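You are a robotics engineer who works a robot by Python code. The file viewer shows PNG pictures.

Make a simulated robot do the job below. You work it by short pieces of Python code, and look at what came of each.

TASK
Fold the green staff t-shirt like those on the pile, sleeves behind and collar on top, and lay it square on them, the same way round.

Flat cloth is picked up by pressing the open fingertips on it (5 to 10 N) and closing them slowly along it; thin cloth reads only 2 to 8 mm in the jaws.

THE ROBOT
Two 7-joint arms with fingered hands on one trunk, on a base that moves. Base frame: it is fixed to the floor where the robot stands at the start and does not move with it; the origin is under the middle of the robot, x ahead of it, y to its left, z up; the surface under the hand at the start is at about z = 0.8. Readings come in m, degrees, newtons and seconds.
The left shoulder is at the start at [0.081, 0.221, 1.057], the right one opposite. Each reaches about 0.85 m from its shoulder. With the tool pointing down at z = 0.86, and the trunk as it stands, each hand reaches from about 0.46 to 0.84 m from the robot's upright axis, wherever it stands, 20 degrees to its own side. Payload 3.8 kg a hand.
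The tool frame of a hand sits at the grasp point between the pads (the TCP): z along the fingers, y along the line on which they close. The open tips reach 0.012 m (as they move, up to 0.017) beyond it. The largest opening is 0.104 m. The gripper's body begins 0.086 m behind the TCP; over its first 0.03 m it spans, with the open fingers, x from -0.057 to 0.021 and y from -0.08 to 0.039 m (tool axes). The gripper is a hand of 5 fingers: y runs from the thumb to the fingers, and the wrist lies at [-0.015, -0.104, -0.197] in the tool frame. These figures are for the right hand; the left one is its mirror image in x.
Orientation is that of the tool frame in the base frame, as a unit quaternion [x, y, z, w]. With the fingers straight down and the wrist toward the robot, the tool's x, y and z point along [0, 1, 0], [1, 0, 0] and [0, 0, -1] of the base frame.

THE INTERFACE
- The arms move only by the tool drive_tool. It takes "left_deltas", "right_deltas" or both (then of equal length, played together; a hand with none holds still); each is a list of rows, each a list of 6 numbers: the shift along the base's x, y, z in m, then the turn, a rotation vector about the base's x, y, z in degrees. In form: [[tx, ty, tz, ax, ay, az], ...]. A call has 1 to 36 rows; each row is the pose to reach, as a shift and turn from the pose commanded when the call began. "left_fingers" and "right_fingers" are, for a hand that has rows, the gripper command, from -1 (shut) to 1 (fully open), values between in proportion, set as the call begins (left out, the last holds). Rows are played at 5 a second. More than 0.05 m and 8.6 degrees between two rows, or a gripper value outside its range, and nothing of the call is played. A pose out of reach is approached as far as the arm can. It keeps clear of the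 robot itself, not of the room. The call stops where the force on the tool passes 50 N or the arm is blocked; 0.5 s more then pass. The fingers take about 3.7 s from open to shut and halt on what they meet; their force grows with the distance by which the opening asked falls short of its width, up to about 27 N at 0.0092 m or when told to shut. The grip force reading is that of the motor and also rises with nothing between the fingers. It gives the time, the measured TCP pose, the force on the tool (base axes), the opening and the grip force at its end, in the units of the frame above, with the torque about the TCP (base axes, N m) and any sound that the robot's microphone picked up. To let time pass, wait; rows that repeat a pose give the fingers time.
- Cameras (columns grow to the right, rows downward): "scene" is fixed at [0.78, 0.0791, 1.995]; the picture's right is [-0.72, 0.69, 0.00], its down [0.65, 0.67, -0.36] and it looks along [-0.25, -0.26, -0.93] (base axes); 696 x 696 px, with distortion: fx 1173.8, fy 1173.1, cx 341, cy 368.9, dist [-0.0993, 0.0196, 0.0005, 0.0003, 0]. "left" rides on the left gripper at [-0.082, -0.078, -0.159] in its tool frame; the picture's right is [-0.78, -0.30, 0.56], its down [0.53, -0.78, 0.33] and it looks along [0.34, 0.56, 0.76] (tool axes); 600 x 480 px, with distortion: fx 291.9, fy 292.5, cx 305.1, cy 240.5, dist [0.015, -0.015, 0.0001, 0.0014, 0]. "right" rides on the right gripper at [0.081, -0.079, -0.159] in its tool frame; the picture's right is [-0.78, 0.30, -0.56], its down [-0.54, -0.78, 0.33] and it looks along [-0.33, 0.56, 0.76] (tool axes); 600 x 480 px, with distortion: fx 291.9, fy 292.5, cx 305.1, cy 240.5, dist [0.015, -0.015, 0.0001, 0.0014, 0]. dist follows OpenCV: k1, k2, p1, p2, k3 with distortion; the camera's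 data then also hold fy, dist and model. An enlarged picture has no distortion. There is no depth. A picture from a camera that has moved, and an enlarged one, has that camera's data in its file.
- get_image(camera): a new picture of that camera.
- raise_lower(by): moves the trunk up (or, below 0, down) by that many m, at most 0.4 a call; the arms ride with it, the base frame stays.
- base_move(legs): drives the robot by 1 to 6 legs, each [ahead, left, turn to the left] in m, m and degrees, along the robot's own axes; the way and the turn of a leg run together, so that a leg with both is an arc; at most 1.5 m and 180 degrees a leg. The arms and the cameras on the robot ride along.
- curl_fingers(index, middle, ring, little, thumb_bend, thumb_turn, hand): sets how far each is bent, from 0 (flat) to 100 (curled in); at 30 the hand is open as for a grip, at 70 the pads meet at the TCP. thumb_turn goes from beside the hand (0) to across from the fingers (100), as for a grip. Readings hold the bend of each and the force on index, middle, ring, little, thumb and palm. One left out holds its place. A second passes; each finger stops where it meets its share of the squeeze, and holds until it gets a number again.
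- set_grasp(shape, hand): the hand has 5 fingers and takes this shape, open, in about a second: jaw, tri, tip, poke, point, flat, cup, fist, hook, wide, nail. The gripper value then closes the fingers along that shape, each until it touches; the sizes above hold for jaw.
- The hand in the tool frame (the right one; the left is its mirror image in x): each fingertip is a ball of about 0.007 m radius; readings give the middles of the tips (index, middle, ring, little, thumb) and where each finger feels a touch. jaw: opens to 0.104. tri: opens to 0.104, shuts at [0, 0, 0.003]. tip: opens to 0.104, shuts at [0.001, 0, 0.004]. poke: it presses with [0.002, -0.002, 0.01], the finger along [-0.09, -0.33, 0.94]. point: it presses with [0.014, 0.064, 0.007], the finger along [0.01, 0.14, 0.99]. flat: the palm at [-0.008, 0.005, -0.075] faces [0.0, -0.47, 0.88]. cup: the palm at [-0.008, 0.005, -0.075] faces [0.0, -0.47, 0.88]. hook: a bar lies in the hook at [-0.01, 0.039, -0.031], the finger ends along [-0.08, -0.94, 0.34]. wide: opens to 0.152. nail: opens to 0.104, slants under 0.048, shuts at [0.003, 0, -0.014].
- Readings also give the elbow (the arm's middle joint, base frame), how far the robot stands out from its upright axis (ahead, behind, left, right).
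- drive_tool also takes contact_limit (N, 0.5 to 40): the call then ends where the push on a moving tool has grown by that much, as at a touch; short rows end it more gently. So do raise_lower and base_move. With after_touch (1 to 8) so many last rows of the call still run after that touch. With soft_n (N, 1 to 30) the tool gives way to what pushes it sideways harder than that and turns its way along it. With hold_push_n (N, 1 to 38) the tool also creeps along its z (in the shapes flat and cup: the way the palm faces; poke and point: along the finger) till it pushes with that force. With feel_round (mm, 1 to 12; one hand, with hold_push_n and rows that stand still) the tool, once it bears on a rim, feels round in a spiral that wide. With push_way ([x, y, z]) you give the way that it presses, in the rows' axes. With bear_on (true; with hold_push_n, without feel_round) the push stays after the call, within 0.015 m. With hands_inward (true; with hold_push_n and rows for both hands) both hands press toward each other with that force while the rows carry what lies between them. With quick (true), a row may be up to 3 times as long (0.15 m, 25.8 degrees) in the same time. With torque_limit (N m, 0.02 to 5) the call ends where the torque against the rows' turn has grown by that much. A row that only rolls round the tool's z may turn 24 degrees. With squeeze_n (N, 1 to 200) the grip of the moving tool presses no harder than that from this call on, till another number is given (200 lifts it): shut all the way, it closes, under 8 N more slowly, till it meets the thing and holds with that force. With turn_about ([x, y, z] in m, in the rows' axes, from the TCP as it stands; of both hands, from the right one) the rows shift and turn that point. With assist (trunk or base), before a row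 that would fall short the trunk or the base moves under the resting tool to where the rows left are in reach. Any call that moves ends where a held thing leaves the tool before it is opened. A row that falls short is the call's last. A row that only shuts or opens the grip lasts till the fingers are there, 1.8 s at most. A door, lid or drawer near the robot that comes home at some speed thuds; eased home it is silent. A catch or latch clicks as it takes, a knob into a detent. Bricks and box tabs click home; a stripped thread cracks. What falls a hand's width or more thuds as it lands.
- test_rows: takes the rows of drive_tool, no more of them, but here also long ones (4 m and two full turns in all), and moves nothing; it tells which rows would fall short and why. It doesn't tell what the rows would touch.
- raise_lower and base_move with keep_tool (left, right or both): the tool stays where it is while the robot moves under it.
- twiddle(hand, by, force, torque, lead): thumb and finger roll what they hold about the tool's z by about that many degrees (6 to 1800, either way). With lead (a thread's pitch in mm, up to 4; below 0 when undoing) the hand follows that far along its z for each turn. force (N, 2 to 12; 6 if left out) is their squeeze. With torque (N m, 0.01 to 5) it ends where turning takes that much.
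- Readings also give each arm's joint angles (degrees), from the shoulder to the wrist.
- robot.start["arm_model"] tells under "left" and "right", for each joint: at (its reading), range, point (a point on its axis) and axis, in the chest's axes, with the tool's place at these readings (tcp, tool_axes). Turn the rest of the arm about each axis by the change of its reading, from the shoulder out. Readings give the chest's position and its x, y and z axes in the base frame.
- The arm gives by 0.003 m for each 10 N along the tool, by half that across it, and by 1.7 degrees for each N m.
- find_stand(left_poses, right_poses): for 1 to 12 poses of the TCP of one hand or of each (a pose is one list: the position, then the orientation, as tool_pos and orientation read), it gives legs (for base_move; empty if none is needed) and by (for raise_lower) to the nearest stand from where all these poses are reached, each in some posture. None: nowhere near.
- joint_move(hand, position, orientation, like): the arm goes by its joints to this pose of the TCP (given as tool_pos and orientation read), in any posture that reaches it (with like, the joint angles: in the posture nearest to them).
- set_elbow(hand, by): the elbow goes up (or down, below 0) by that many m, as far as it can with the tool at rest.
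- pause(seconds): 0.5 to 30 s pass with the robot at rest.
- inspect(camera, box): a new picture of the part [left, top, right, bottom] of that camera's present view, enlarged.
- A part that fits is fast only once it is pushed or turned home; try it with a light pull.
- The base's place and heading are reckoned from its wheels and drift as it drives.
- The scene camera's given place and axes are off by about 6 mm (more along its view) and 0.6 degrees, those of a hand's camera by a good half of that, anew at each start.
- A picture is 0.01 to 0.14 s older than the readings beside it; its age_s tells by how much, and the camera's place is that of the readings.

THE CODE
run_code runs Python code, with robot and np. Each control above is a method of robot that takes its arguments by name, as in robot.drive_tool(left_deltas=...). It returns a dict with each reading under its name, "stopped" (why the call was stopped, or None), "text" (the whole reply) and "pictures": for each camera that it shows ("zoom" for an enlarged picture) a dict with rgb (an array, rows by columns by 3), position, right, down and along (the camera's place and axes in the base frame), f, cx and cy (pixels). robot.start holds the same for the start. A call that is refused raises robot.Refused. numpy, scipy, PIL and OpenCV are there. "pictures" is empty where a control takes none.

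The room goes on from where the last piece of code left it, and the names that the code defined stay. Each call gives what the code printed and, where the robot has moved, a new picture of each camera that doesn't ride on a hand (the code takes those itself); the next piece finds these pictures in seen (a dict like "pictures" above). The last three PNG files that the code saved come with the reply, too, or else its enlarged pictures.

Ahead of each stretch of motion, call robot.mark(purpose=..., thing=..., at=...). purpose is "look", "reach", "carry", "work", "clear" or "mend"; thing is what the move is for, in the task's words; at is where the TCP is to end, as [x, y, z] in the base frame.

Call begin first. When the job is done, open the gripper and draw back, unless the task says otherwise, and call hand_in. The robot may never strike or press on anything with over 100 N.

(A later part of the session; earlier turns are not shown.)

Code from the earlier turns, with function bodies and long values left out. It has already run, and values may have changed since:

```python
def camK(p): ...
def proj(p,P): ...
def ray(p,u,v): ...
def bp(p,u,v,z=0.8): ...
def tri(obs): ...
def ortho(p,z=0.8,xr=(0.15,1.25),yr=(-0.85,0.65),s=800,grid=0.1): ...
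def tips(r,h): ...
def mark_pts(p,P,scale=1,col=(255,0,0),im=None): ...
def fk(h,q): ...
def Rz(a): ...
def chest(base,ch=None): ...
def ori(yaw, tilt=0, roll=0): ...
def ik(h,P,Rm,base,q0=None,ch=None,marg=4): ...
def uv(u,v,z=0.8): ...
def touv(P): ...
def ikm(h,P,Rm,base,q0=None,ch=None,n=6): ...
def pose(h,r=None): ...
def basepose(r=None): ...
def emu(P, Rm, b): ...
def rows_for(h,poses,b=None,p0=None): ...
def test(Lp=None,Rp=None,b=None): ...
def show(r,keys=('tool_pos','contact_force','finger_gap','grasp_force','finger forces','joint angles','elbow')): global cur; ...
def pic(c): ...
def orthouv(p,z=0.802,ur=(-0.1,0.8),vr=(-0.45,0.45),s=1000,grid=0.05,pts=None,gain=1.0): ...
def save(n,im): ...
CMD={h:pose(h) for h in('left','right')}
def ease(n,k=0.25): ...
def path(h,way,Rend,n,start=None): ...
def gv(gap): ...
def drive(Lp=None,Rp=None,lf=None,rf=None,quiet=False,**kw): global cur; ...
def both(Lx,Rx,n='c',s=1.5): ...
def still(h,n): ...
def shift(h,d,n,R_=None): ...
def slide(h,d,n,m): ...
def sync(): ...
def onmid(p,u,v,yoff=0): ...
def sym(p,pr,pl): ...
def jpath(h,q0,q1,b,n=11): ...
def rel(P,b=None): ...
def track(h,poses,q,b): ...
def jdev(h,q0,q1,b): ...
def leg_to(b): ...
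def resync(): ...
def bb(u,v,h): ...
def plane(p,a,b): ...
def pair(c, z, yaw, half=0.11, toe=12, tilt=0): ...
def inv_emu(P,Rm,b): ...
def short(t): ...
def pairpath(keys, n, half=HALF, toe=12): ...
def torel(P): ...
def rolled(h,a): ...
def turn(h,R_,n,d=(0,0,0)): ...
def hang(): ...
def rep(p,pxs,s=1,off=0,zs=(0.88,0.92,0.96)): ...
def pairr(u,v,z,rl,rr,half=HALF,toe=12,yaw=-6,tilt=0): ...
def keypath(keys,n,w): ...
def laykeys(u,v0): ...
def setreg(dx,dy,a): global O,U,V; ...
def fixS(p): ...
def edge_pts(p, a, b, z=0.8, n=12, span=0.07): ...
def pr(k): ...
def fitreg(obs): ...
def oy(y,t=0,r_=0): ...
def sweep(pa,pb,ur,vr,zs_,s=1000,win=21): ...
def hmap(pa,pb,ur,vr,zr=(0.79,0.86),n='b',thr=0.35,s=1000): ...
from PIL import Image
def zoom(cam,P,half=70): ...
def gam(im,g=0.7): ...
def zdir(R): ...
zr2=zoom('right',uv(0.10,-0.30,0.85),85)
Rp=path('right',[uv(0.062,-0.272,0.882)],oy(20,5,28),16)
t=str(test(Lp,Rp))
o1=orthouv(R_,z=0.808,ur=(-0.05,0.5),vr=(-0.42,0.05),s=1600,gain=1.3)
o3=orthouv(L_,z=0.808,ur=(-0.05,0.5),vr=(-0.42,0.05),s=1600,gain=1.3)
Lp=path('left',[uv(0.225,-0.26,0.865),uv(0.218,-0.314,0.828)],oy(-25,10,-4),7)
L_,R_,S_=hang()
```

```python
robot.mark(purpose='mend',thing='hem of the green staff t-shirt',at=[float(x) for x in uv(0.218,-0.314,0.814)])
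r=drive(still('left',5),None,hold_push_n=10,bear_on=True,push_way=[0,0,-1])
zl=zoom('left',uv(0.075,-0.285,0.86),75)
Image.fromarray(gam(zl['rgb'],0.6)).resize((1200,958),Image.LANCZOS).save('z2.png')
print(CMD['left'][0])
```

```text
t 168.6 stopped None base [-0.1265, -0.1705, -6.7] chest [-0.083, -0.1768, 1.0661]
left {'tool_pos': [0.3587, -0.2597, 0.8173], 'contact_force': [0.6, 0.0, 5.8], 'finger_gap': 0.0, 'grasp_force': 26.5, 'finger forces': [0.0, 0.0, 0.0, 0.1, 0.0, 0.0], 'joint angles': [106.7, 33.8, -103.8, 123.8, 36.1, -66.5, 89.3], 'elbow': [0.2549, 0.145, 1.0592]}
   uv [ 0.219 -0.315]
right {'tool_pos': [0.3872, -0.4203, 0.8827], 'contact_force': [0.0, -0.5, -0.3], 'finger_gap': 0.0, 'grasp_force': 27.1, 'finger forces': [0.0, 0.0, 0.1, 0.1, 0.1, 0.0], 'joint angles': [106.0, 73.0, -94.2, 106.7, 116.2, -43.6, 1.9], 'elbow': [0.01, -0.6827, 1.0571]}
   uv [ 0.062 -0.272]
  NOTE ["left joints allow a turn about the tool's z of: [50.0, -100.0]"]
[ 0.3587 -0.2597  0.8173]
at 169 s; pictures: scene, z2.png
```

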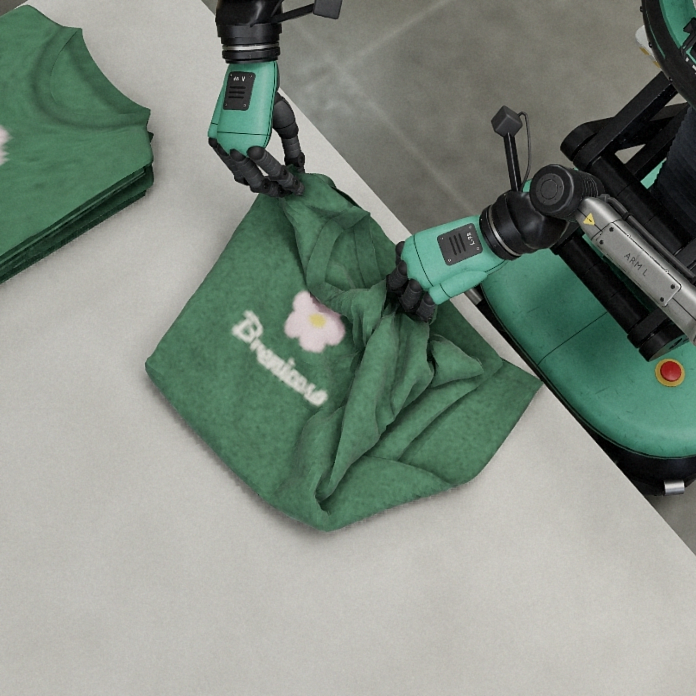

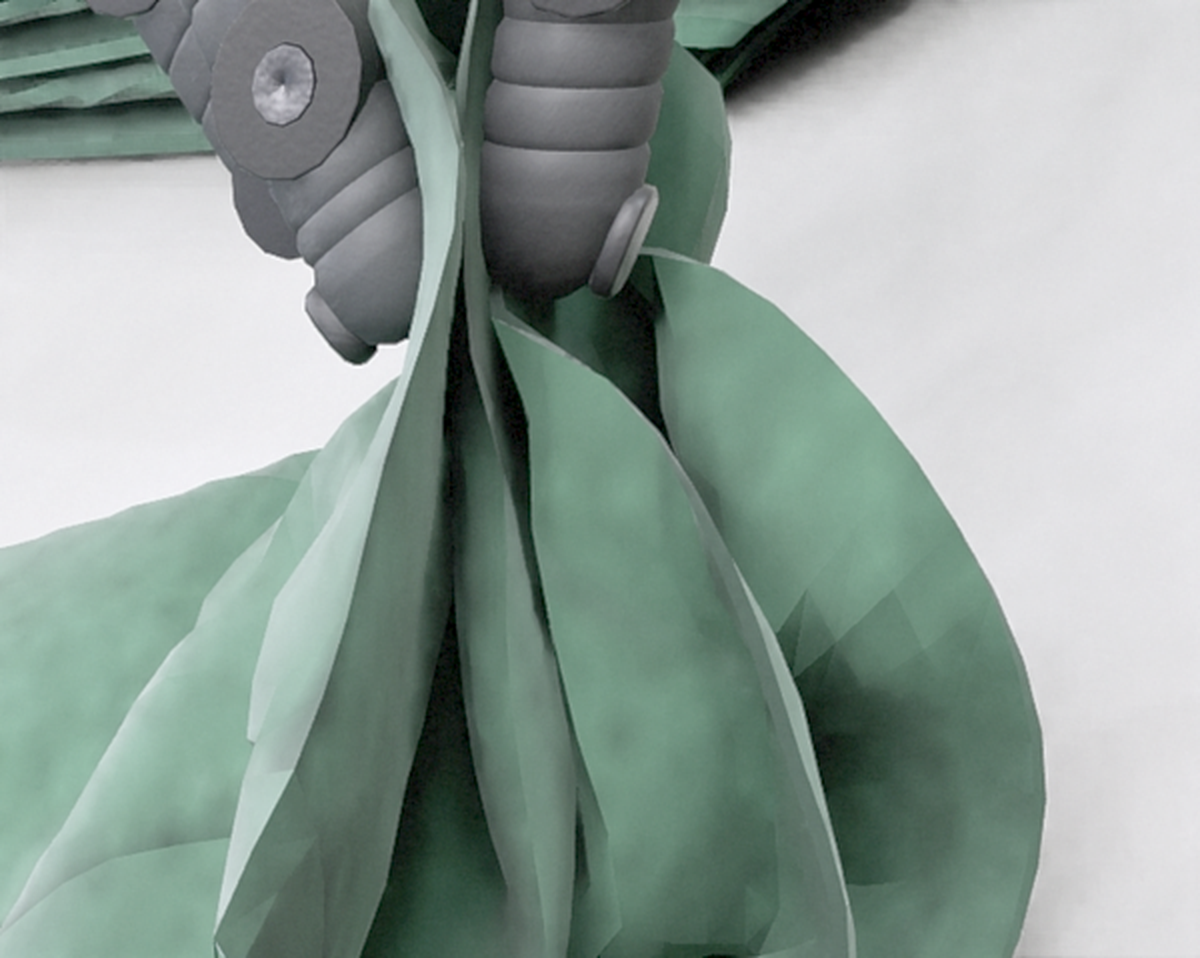

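```python
Rp=path('right',[uv(0.012,-0.262,0.915)],CMD['right'][1],10)
robot.mark(purpose='mend',thing='hem of the green staff t-shirt',at=[float(x) for x in Rp[-1][0]])
r=drive(None,Rp,contact_limit=4)
L_,R_,S_=hang()
zl=zoom('left',np.array(r['right_tool_pos'])+[0,0.01,-0.03],75)
Image.fromarray(gam(zl['rgb'],0.6)).resize((1200,958),Image.LANCZOS).save('z2.png')
```

```text
t 171.9 stopped None base [-0.1265, -0.1705, -6.7] chest [-0.0832, -0.1768, 1.066]
left {'tool_pos': [0.3587, -0.2605, 0.8162], 'contact_force': [-0.1, 1.0, 9.4], 'finger_gap': 0.0, 'grasp_force': 26.6, 'finger forces': [0.1, 0.1, 0.1, 0.0, 0.0, 0.0], 'joint angles': [106.4, 33.7, -103.8, 123.6, 35.7, -66.5, 89.3], 'elbow': [0.255, 0.1438, 1.0581]}
   uv [ 0.218 -0.315]
right {'tool_pos': [0.3923, -0.47, 0.9155], 'contact_force': [0.1, 0.4, -1.0], 'finger_gap': 0.0, 'grasp_force': 26.6, 'finger forces': [0.0, 0.0, 0.0, 0.0, 0.0, 0.0], 'joint angles': [106.7, 75.0, -89.8, 100.0, 122.3, -52.1, -5.2], 'elbow': [-0.0, -0.686, 1.0599]}
   uv [ 0.012 -0.263]
  NOTE ["right joints allow a turn about the tool's z of: [180.0, -100.0]"]
at 173 s; pictures: scene, c.png, z2.png
```

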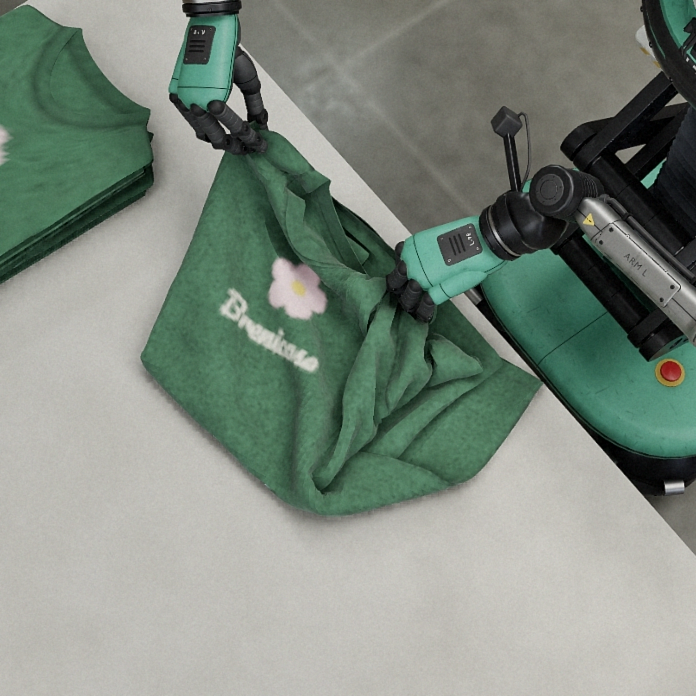

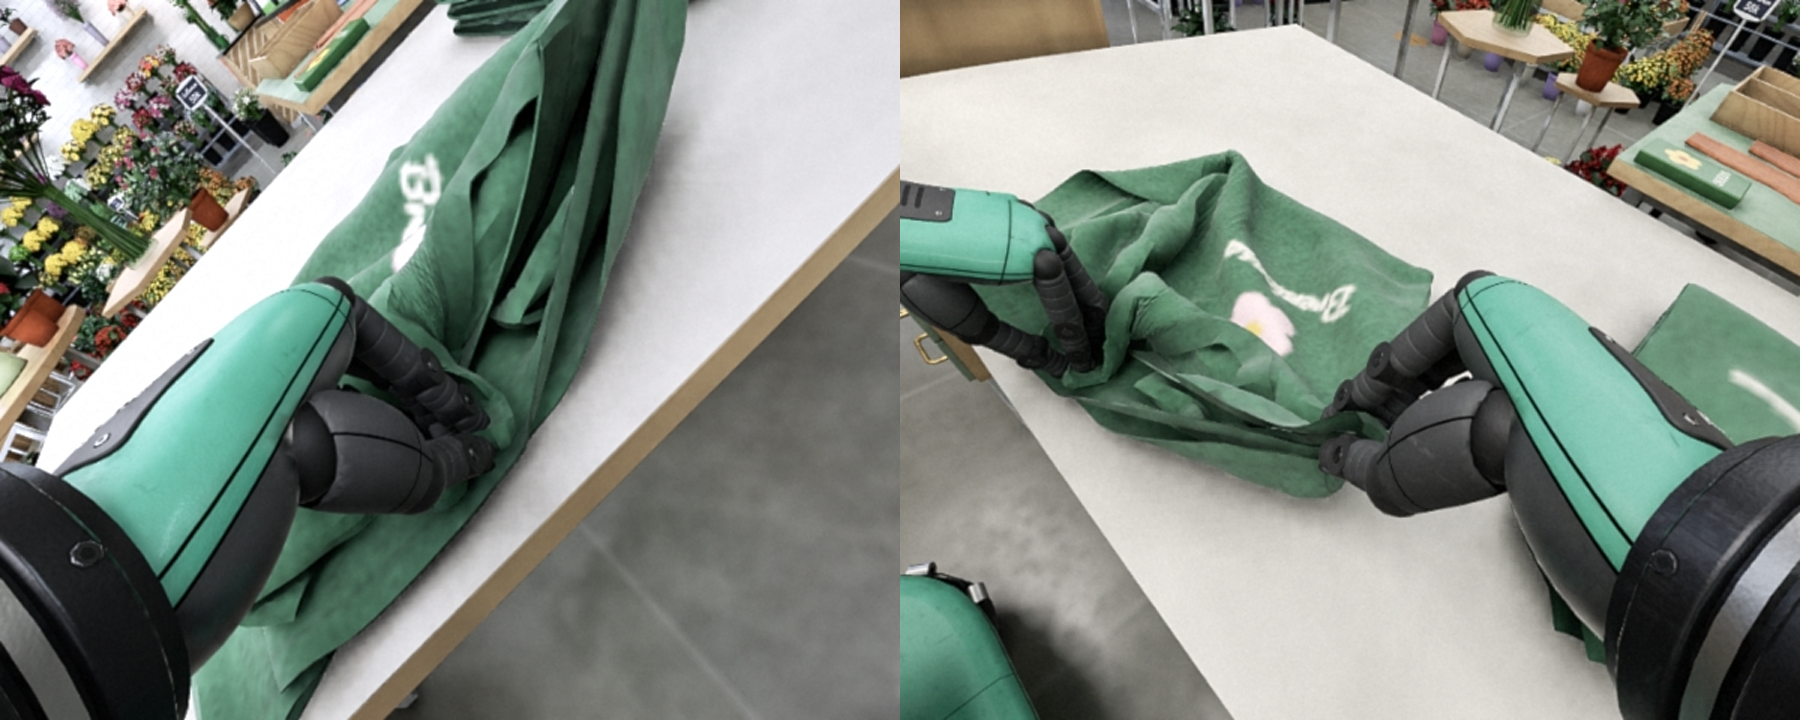

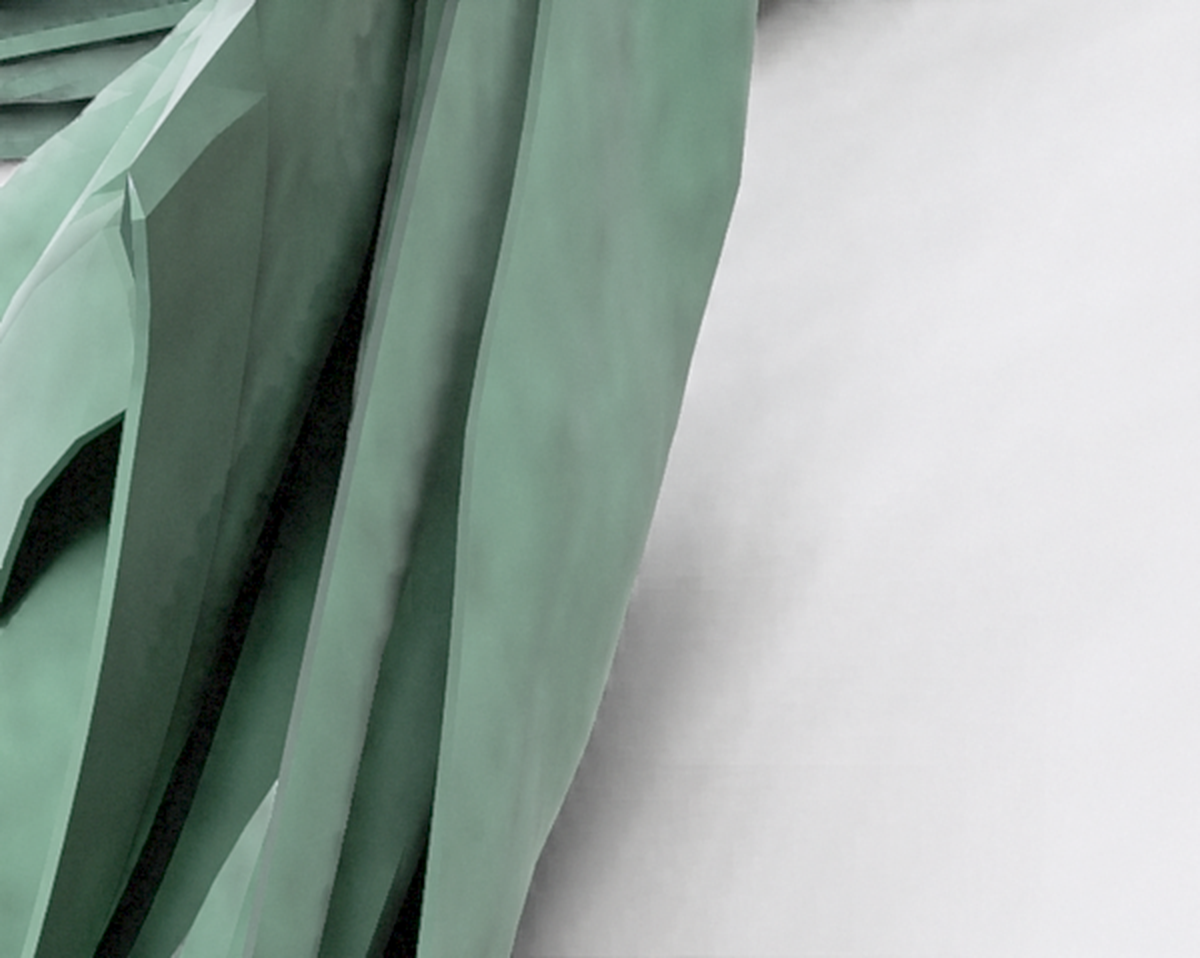

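```python
Rp=path('right',[uv(-0.008,-0.262,0.94)],CMD['right'][1],8)
robot.mark(purpose='mend',thing='hem of the green staff t-shirt',at=[float(x) for x in Rp[-1][0]])
r=drive(None,Rp,contact_limit=4)
L_,R_,S_=hang()
zr=zoom('right',np.array(r['right_tool_pos'])+[0,0.03,-0.02],85)
Image.fromarray(gam(zr['rgb'],0.6)).resize((1200,958),Image.LANCZOS).save('z2.png')
```

```text
t 175.2 stopped None base [-0.1265, -0.1705, -6.7] chest [-0.0831, -0.177, 1.066]
left {'tool_pos': [0.3586, -0.2611, 0.8163], 'contact_force': [0.1, -0.3, 9.1], 'finger_gap': 0.0, 'grasp_force': 27.7, 'finger forces': [0.0, 0.0, 0.1, 0.0, 0.1, 0.0], 'joint angles': [106.4, 33.7, -103.8, 123.6, 35.7, -66.4, 89.4], 'elbow': [0.2561, 0.144, 1.0577]}
   uv [ 0.218 -0.315]
right {'tool_pos': [0.392, -0.4909, 0.9404], 'contact_force': [0.1, 0.3, -0.8], 'finger_gap': 0.0, 'grasp_force': 27.3, 'finger forces': [0.0, 0.0, 0.1, 0.0, 0.0, 0.0], 'joint angles': [108.1, 75.6, -87.5, 97.0, 124.0, -56.9, -6.5], 'elbow': [-0.003, -0.6868, 1.064]}
   uv [-0.008 -0.261]
  NOTE ["right joints allow a turn about the tool's z of: [170.0, -90.0]"]
at 176 s; pictures: scene, c.png, z2.png
```

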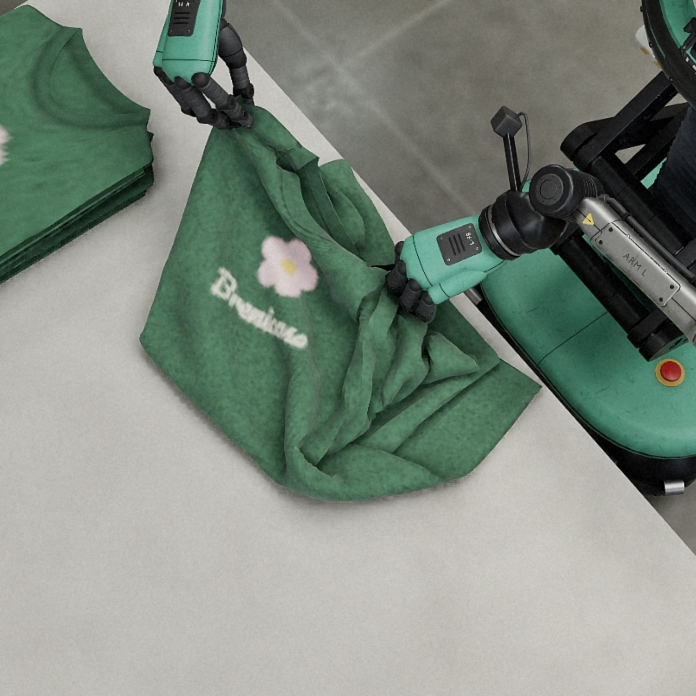

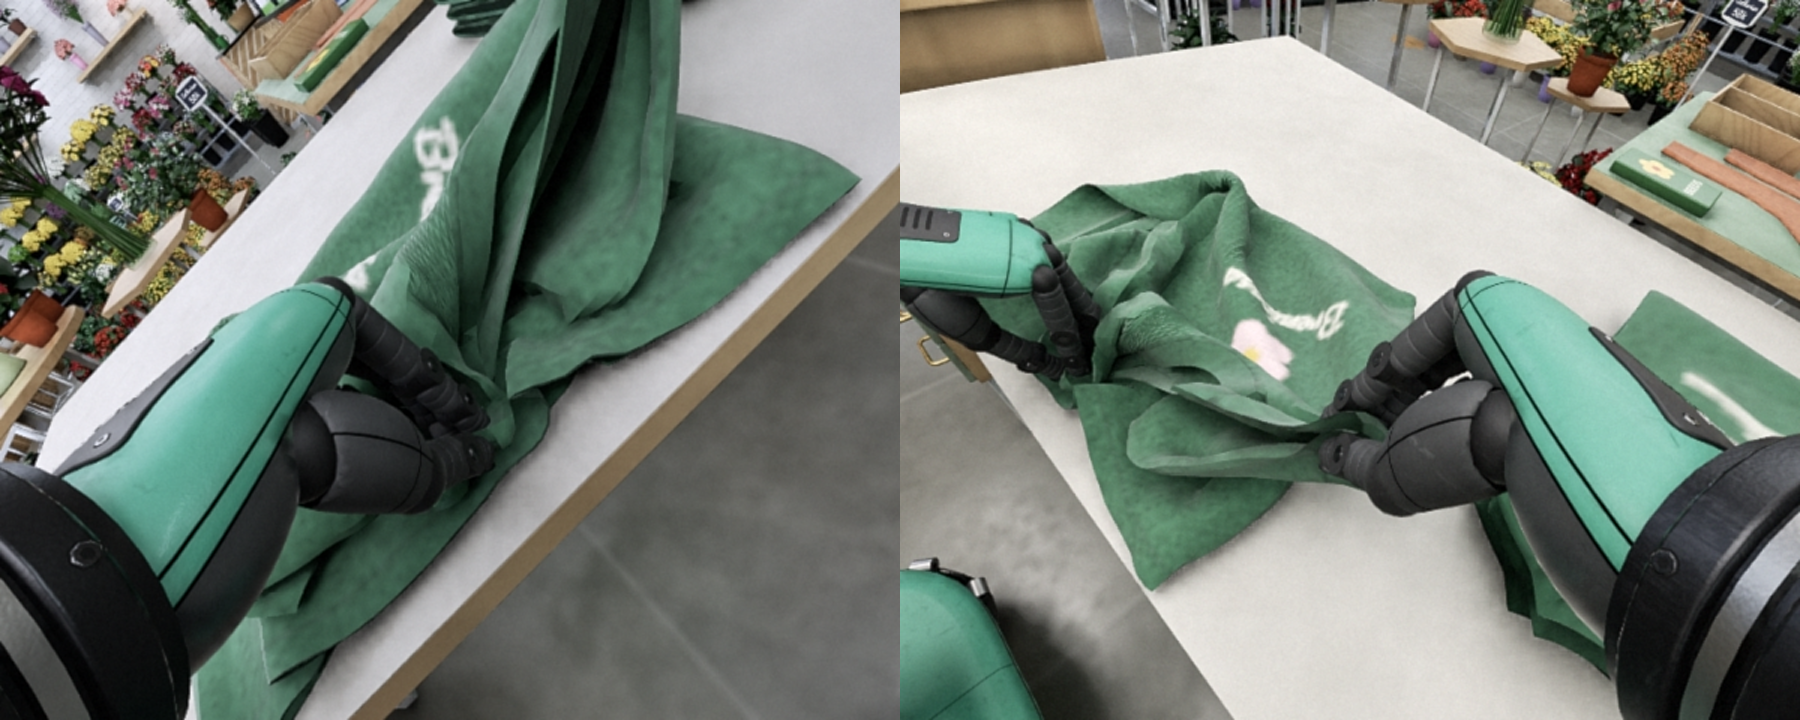

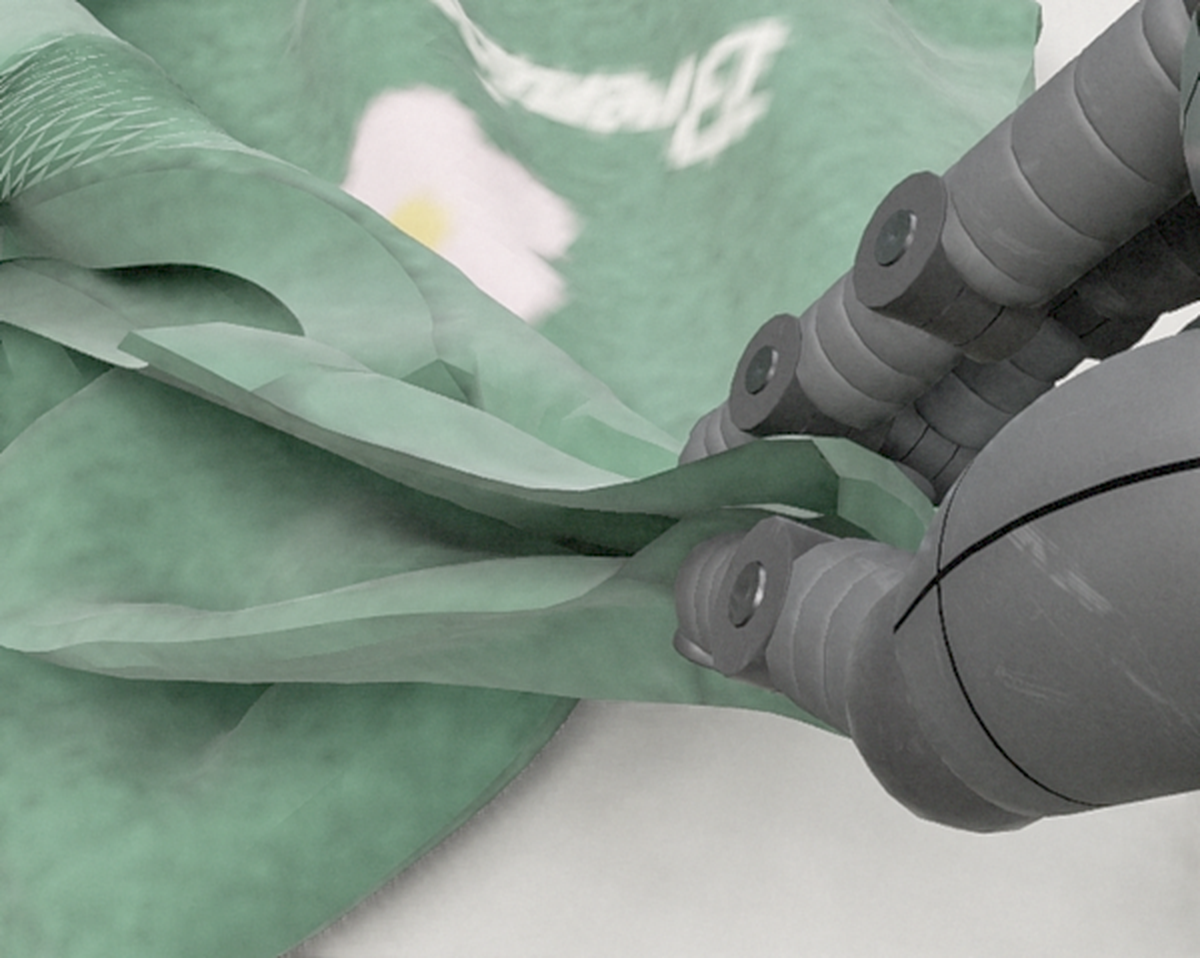

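```python
CMD['left']=(np.array(r['left_tool_pos'])-[0,0,0.002],CMD['left'][1])
Lp=path('left',[uv(0.225,-0.295,0.865),uv(0.30,-0.215,0.965),uv(0.385,-0.125,1.035)],oy(-17,10,0),14)
Rp=path('right',[uv(0.035,-0.22,0.985),uv(0.10,-0.125,1.035)],oy(10,12,5),14)
t=str(test(Lp,Rp)); print(t); print([round(float(np.linalg.norm(a[0]-b[0])),3) for a,b in zip(Lp,Rp)])
if t.startswith('every'):
    robot.mark(purpose='mend',thing='green staff t-shirt',at=[float(x) for x in Lp[-1][0]])
    r=drive(Lp,Rp)
    L_,R_,S_=hang()
    save('o',orthouv(S_,z=0.806,ur=(-0.1,0.55),vr=(-0.42,0.2),s=1600,gain=1.3))
```

```text
every row is in reach
[0.259, 0.251, 0.241, 0.236, 0.235, 0.237, 0.241, 0.246, 0.253, 0.261, 0.27, 0.277, 0.283, 0.285]
t 183.5 stopped None base [-0.1265, -0.1705, -6.7] chest [-0.0828, -0.177, 1.0667]
left {'tool_pos': [0.5621, -0.1098, 1.0322], 'contact_force': [-0.1, -0.3, -0.1], 'finger_gap': 0.0, 'grasp_force': 26.8, 'finger forces': [0.0, 0.1, 0.0, 0.0, 0.0, 0.1], 'joint angles': [123.2, 42.2, -90.7, 88.1, 74.0, -65.6, 41.9], 'elbow': [0.2251, 0.184, 1.133]}
   uv [ 0.386 -0.125]
right {'tool_pos': [0.5376, -0.3954, 1.034], 'contact_force': [0.1, -0.2, -0.2], 'finger_gap': 0.0, 'grasp_force': 26.8, 'finger forces': [0.0, 0.0, 0.1, 0.0, 0.1, 0.0], 'joint angles': [124.2, 44.7, -93.7, 84.9, 86.1, -54.6, 28.7], 'elbow': [0.1209, -0.6101, 1.1319]}
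   uv [ 0.099 -0.125]
  NOTE ["left joints allow a turn about the tool's z of: [90.0, -110.0]", "right joints allow a turn about the tool's z of: [110.0, -70.0]"]
at 184 s; pictures: scene, c.png, o.png
```

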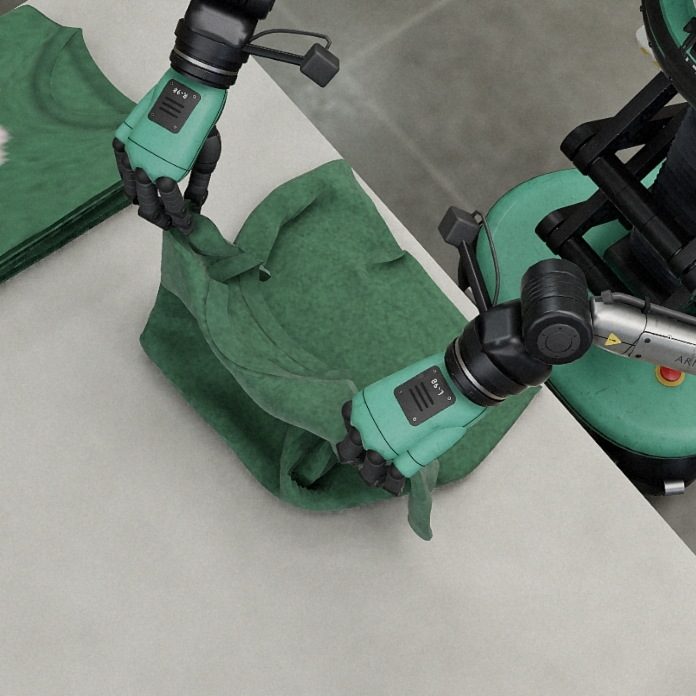

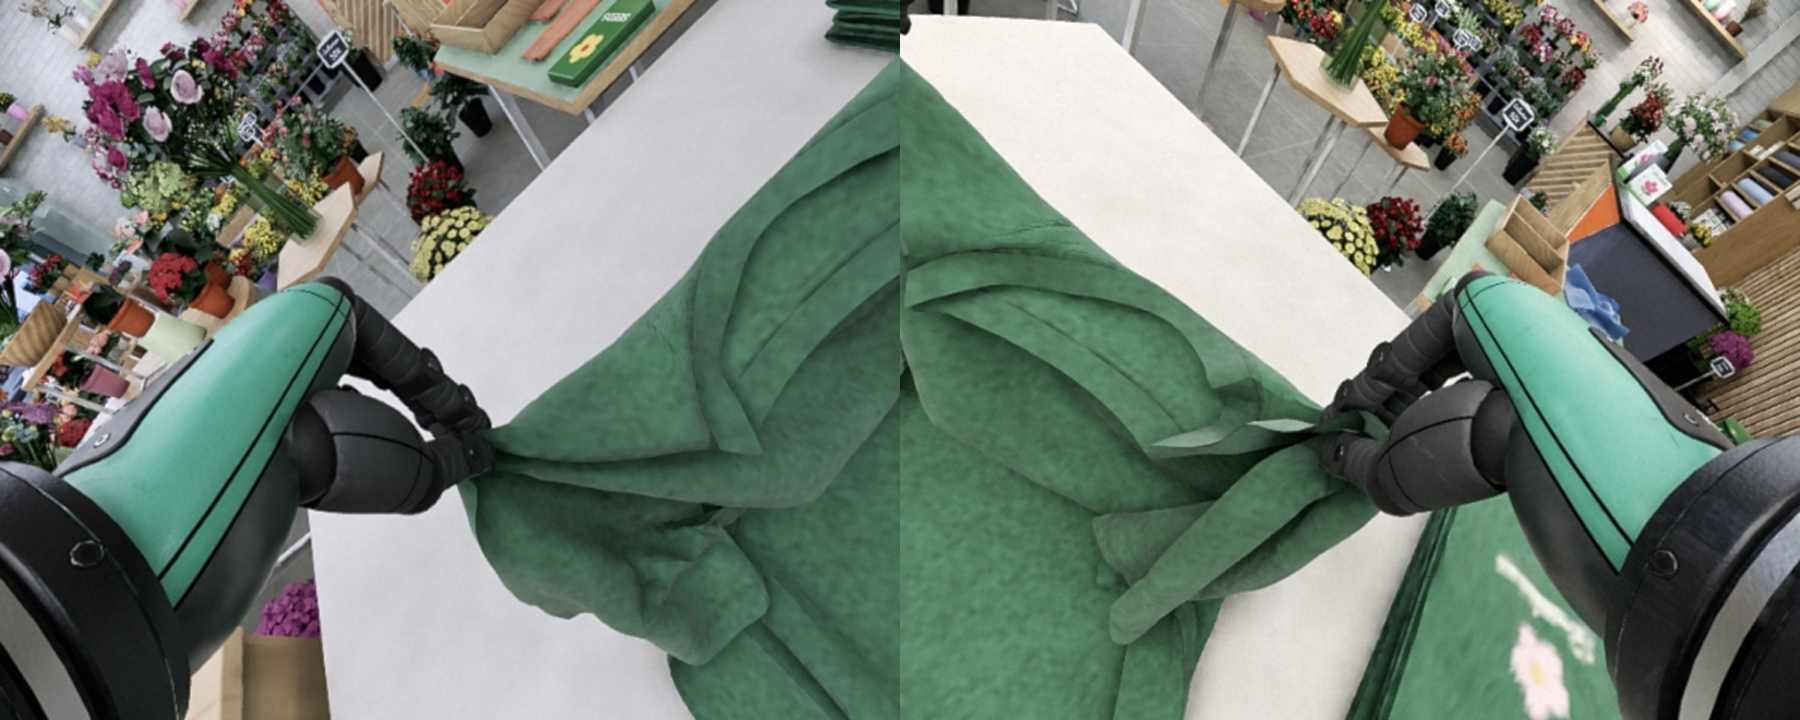

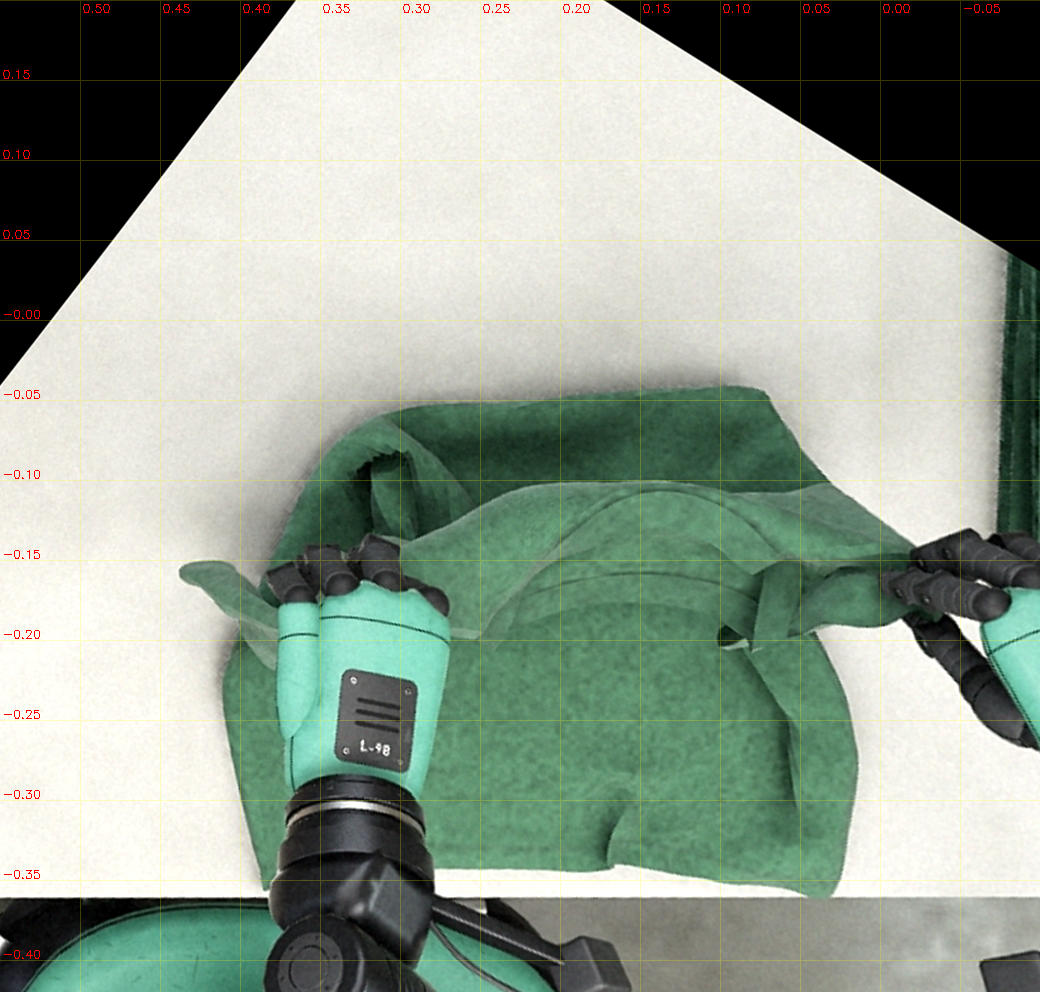

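```python
print(np.degrees(np.arctan2(*(uv(0,1)-uv(0,0))[[1,0]])), basepose() if callable(basepose) else basepose)
B7=bb(0.24,-0.527,-6.0); print(B7, leg_to(B7))
for tl in (15,22,30):
  for v_ in (0.27,0.29,0.305):
    Lp=path('left',[uv(0.40,v_,0.83)],oy(-10,tl,0),1); Rp=path('right',[uv(0.10,v_,0.82)],oy(0,tl,0),1)
    print(tl,v_,str(test(Lp,Rp,B7))[:160])
```

```text
-4.999999999999998 [-0.1265 -0.1705 -6.7   ]
(0.1489063380511929, -0.2202957814197682, -6.0) [0.2792259022739242, -0.019029994278811538, 0.7000000000000002]
15 0.27 every row is in reach
15 0.29 every row is in reach
15 0.305 every row is in reach
22 0.27 every row is in reach
22 0.29 every row is in reach
22 0.305 every row is in reach
30 0.27 every row is in reach
30 0.29 every row is in reach
30 0.305 every row is in reach
at 185 s; pictures: scene
```

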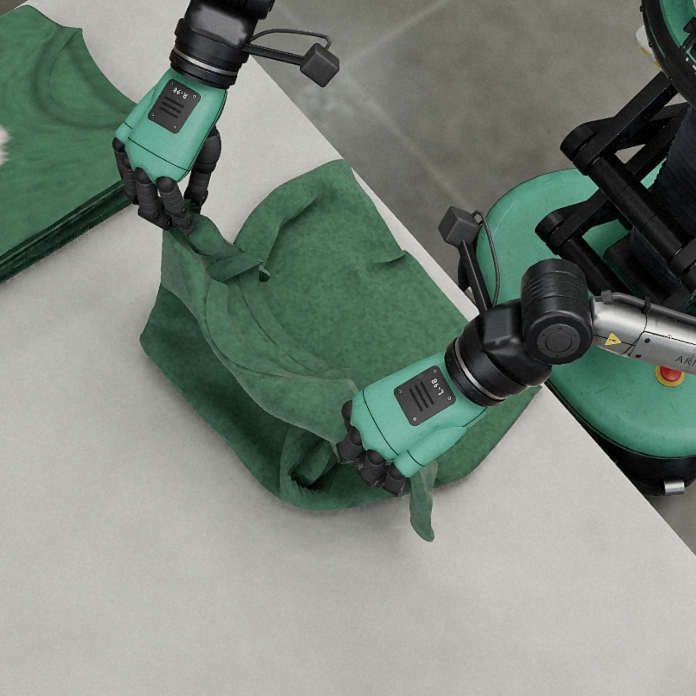

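```python
Lp=path('left',[uv(0.305,-0.12,1.02)],oy(-20,14,0),5)
Rp=path('right',[uv(0.105,-0.12,1.02)],oy(10,14,5),5)
t=str(test(Lp,Rp)); print(t)
assert t.startswith('every')
robot.mark(purpose='mend',thing='green staff t-shirt',at=[float(x) for x in uv(0.30,0.16,1.02)])
r=drive(Lp,Rp,quiet=True)
r=robot.base_move(legs=[leg_to(B7)])
cur=r
print(r['stopped'], r['robot x, y, heading'])
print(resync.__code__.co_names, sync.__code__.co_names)
```

```text
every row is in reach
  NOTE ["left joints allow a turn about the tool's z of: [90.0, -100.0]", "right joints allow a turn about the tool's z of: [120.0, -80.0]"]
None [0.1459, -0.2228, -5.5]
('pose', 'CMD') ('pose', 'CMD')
at 190 s; pictures: scene
```

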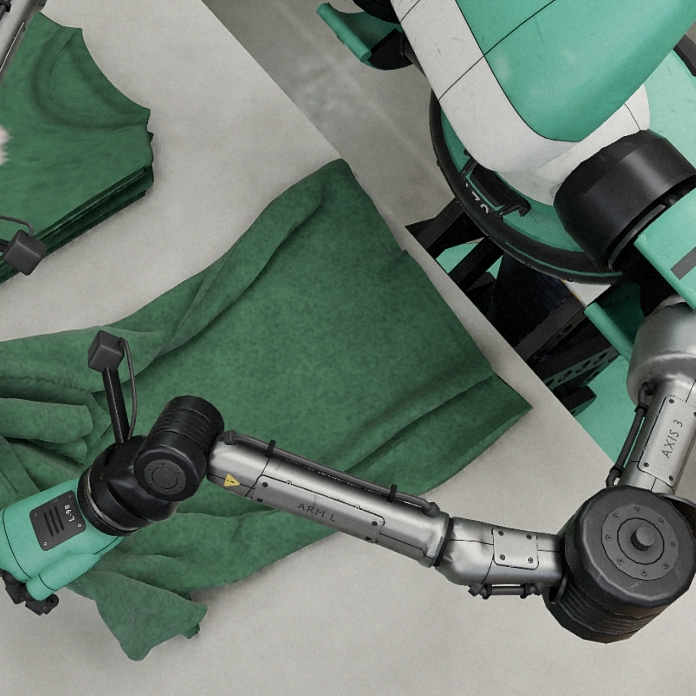

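```python
resync()
for h in ('left','right'): print(h,np.round(touv(CMD[h][0]),3),CMD[h][0][2],zdir(CMD[h][1]))
L_,R_,S_=hang()
save('o',orthouv(S_,z=0.806,ur=(-0.1,0.6),vr=(-0.42,0.4),s=1300,gain=1.3))
```

```text
left [0.29 0.16] 1.0162 [-0.06  0.23 -0.97]
right [0.09  0.164] 1.0188 [ 0.15  0.21 -0.97]
at 191 s; pictures: c.png, o.png
```

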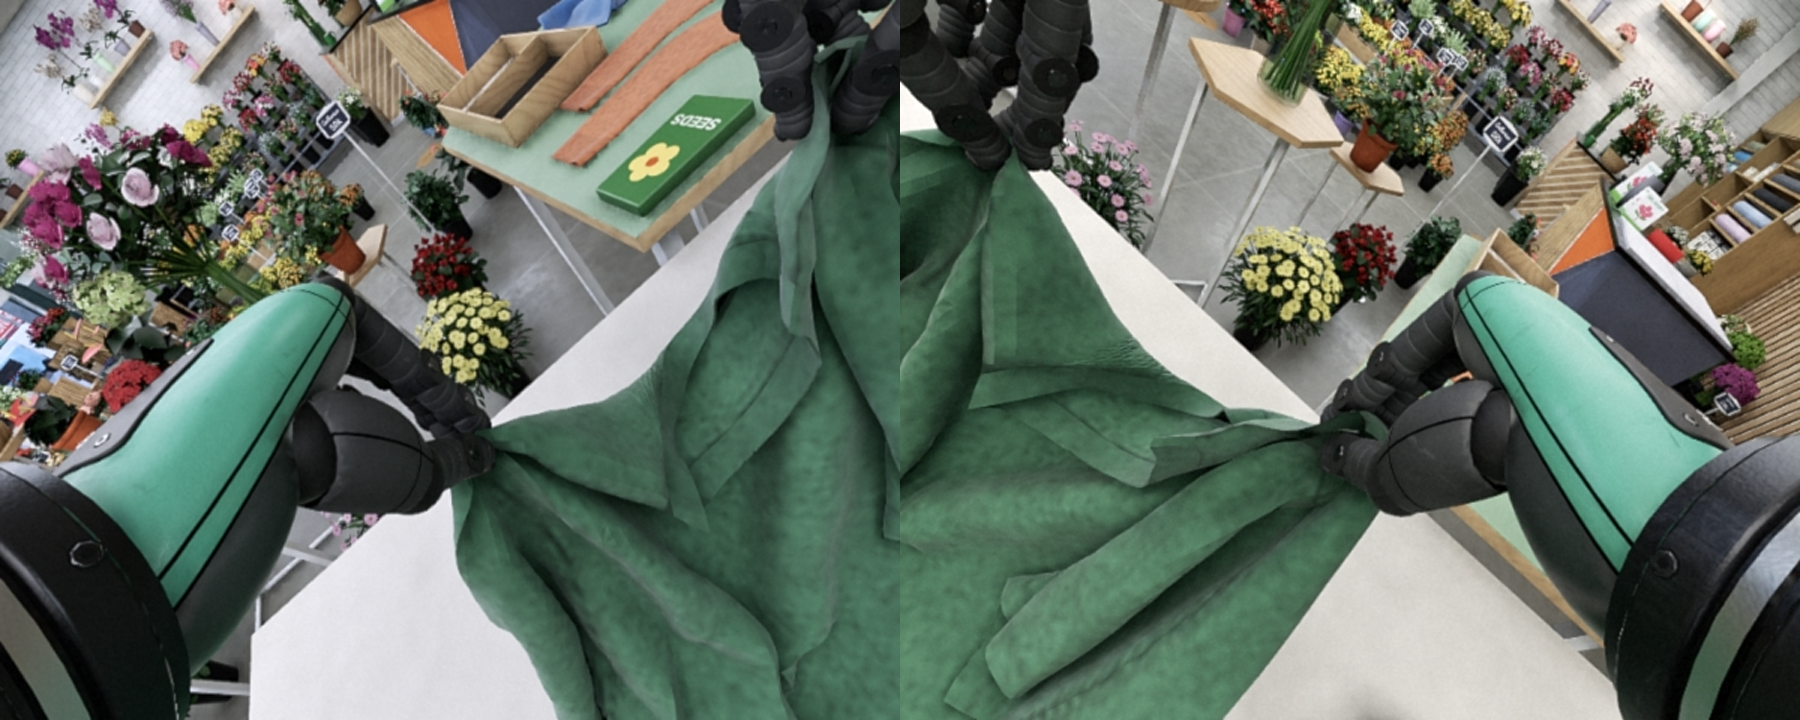

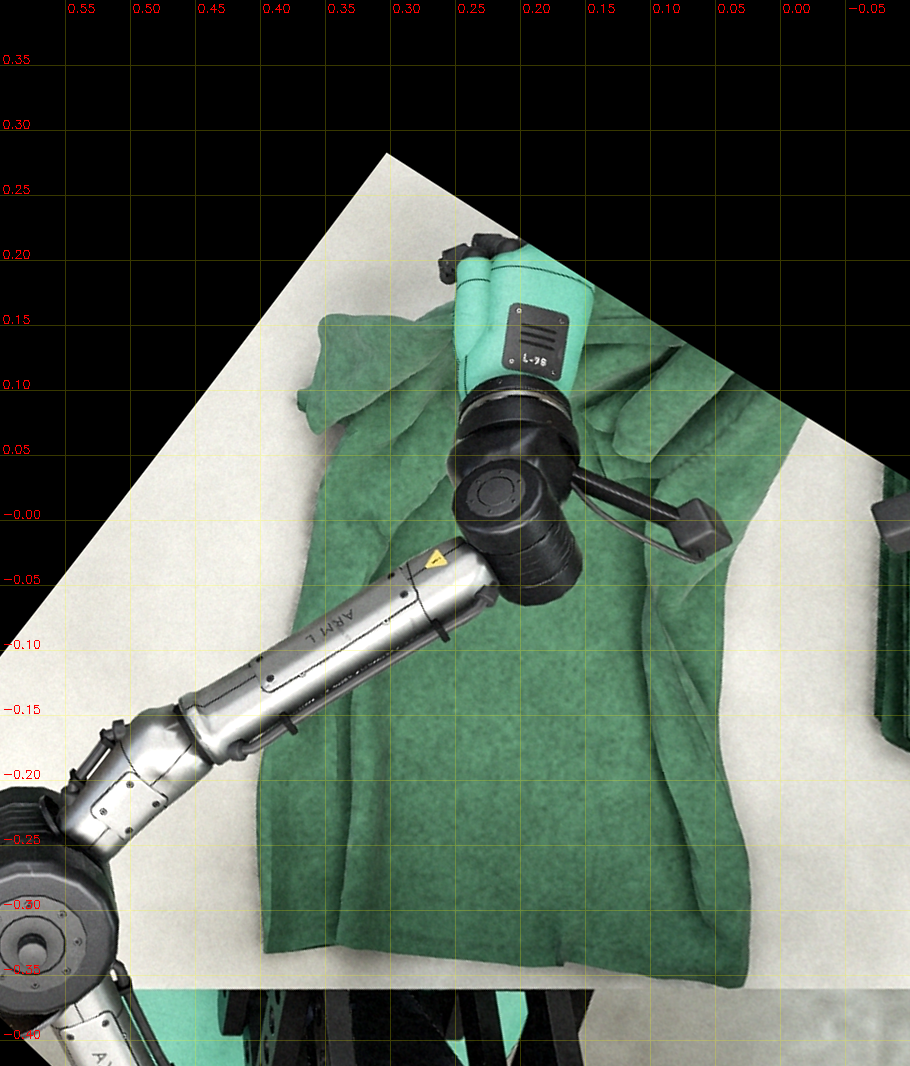

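```python
Lp=path('left',[uv(0.385,0.162,1.018),uv(0.445,0.18,0.995),uv(0.44,0.24,0.905),uv(0.418,0.266,0.826)],oy(-8,16,0),18)
Rp=path('right',[uv(0.12,0.167,1.015),uv(0.142,0.187,0.99),uv(0.135,0.248,0.90),uv(0.115,0.278,0.826)],oy(3,16,0),18)
t=str(test(Lp,Rp)); print(t); print([round(float(np.linalg.norm(a[0]-b[0])),3) for a,b in zip(Lp,Rp)])
assert t.startswith('every')
robot.mark(purpose='mend',thing='green staff t-shirt',at=[float(x) for x in Lp[-1][0]])
r=drive(Lp,Rp)
L_,R_,S_=hang()
save('o',np.hstack([orthouv(p,z=0.806,ur=(-0.1,0.6),vr=(-0.42,0.4),s=900,gain=1.3) for p in (S_,L_,R_)]))
```

```text
every row is in reach
[0.202, 0.205, 0.21, 0.219, 0.235, 0.257, 0.281, 0.302, 0.312, 0.314, 0.314, 0.312, 0.31, 0.308, 0.306, 0.304, 0.304, 0.303]
t 194.6 stopped None base [0.1459, -0.2228, -5.5] chest [0.1939, -0.2272, 1.0669]
left {'tool_pos': [0.9536, -0.1116, 0.8266], 'contact_force': [-0.1, 0.2, 0.5], 'finger_gap': 0.0, 'grasp_force': 26.8, 'finger forces': [0.1, 0.0, 0.0, 0.0, 0.0, 0.0], 'joint angles': [102.2, 33.0, -98.7, 64.9, 52.2, -38.8, 53.0], 'elbow': [0.5279, 0.0962, 1.043]}
   uv [0.418 0.265]
right {'tool_pos': [0.9395, -0.4147, 0.8273], 'contact_force': [-0.3, 0.1, 1.0], 'finger_gap': 0.0, 'grasp_force': 27.5, 'finger forces': [0.0, 0.0, 0.0, 0.0, 0.0, 0.1], 'joint angles': [103.4, 20.9, -102.2, 53.5, 63.4, -33.1, 42.9], 'elbow': [0.483, -0.557, 1.0461]}
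   uv [0.115 0.278]
  NOTE ["left joints allow a turn about the tool's z of: [10.0, -70.0]", "right joints allow a turn about the tool's z of: [60.0, -10.0]"]
at 195 s; pictures: scene, c.png, o.png
```

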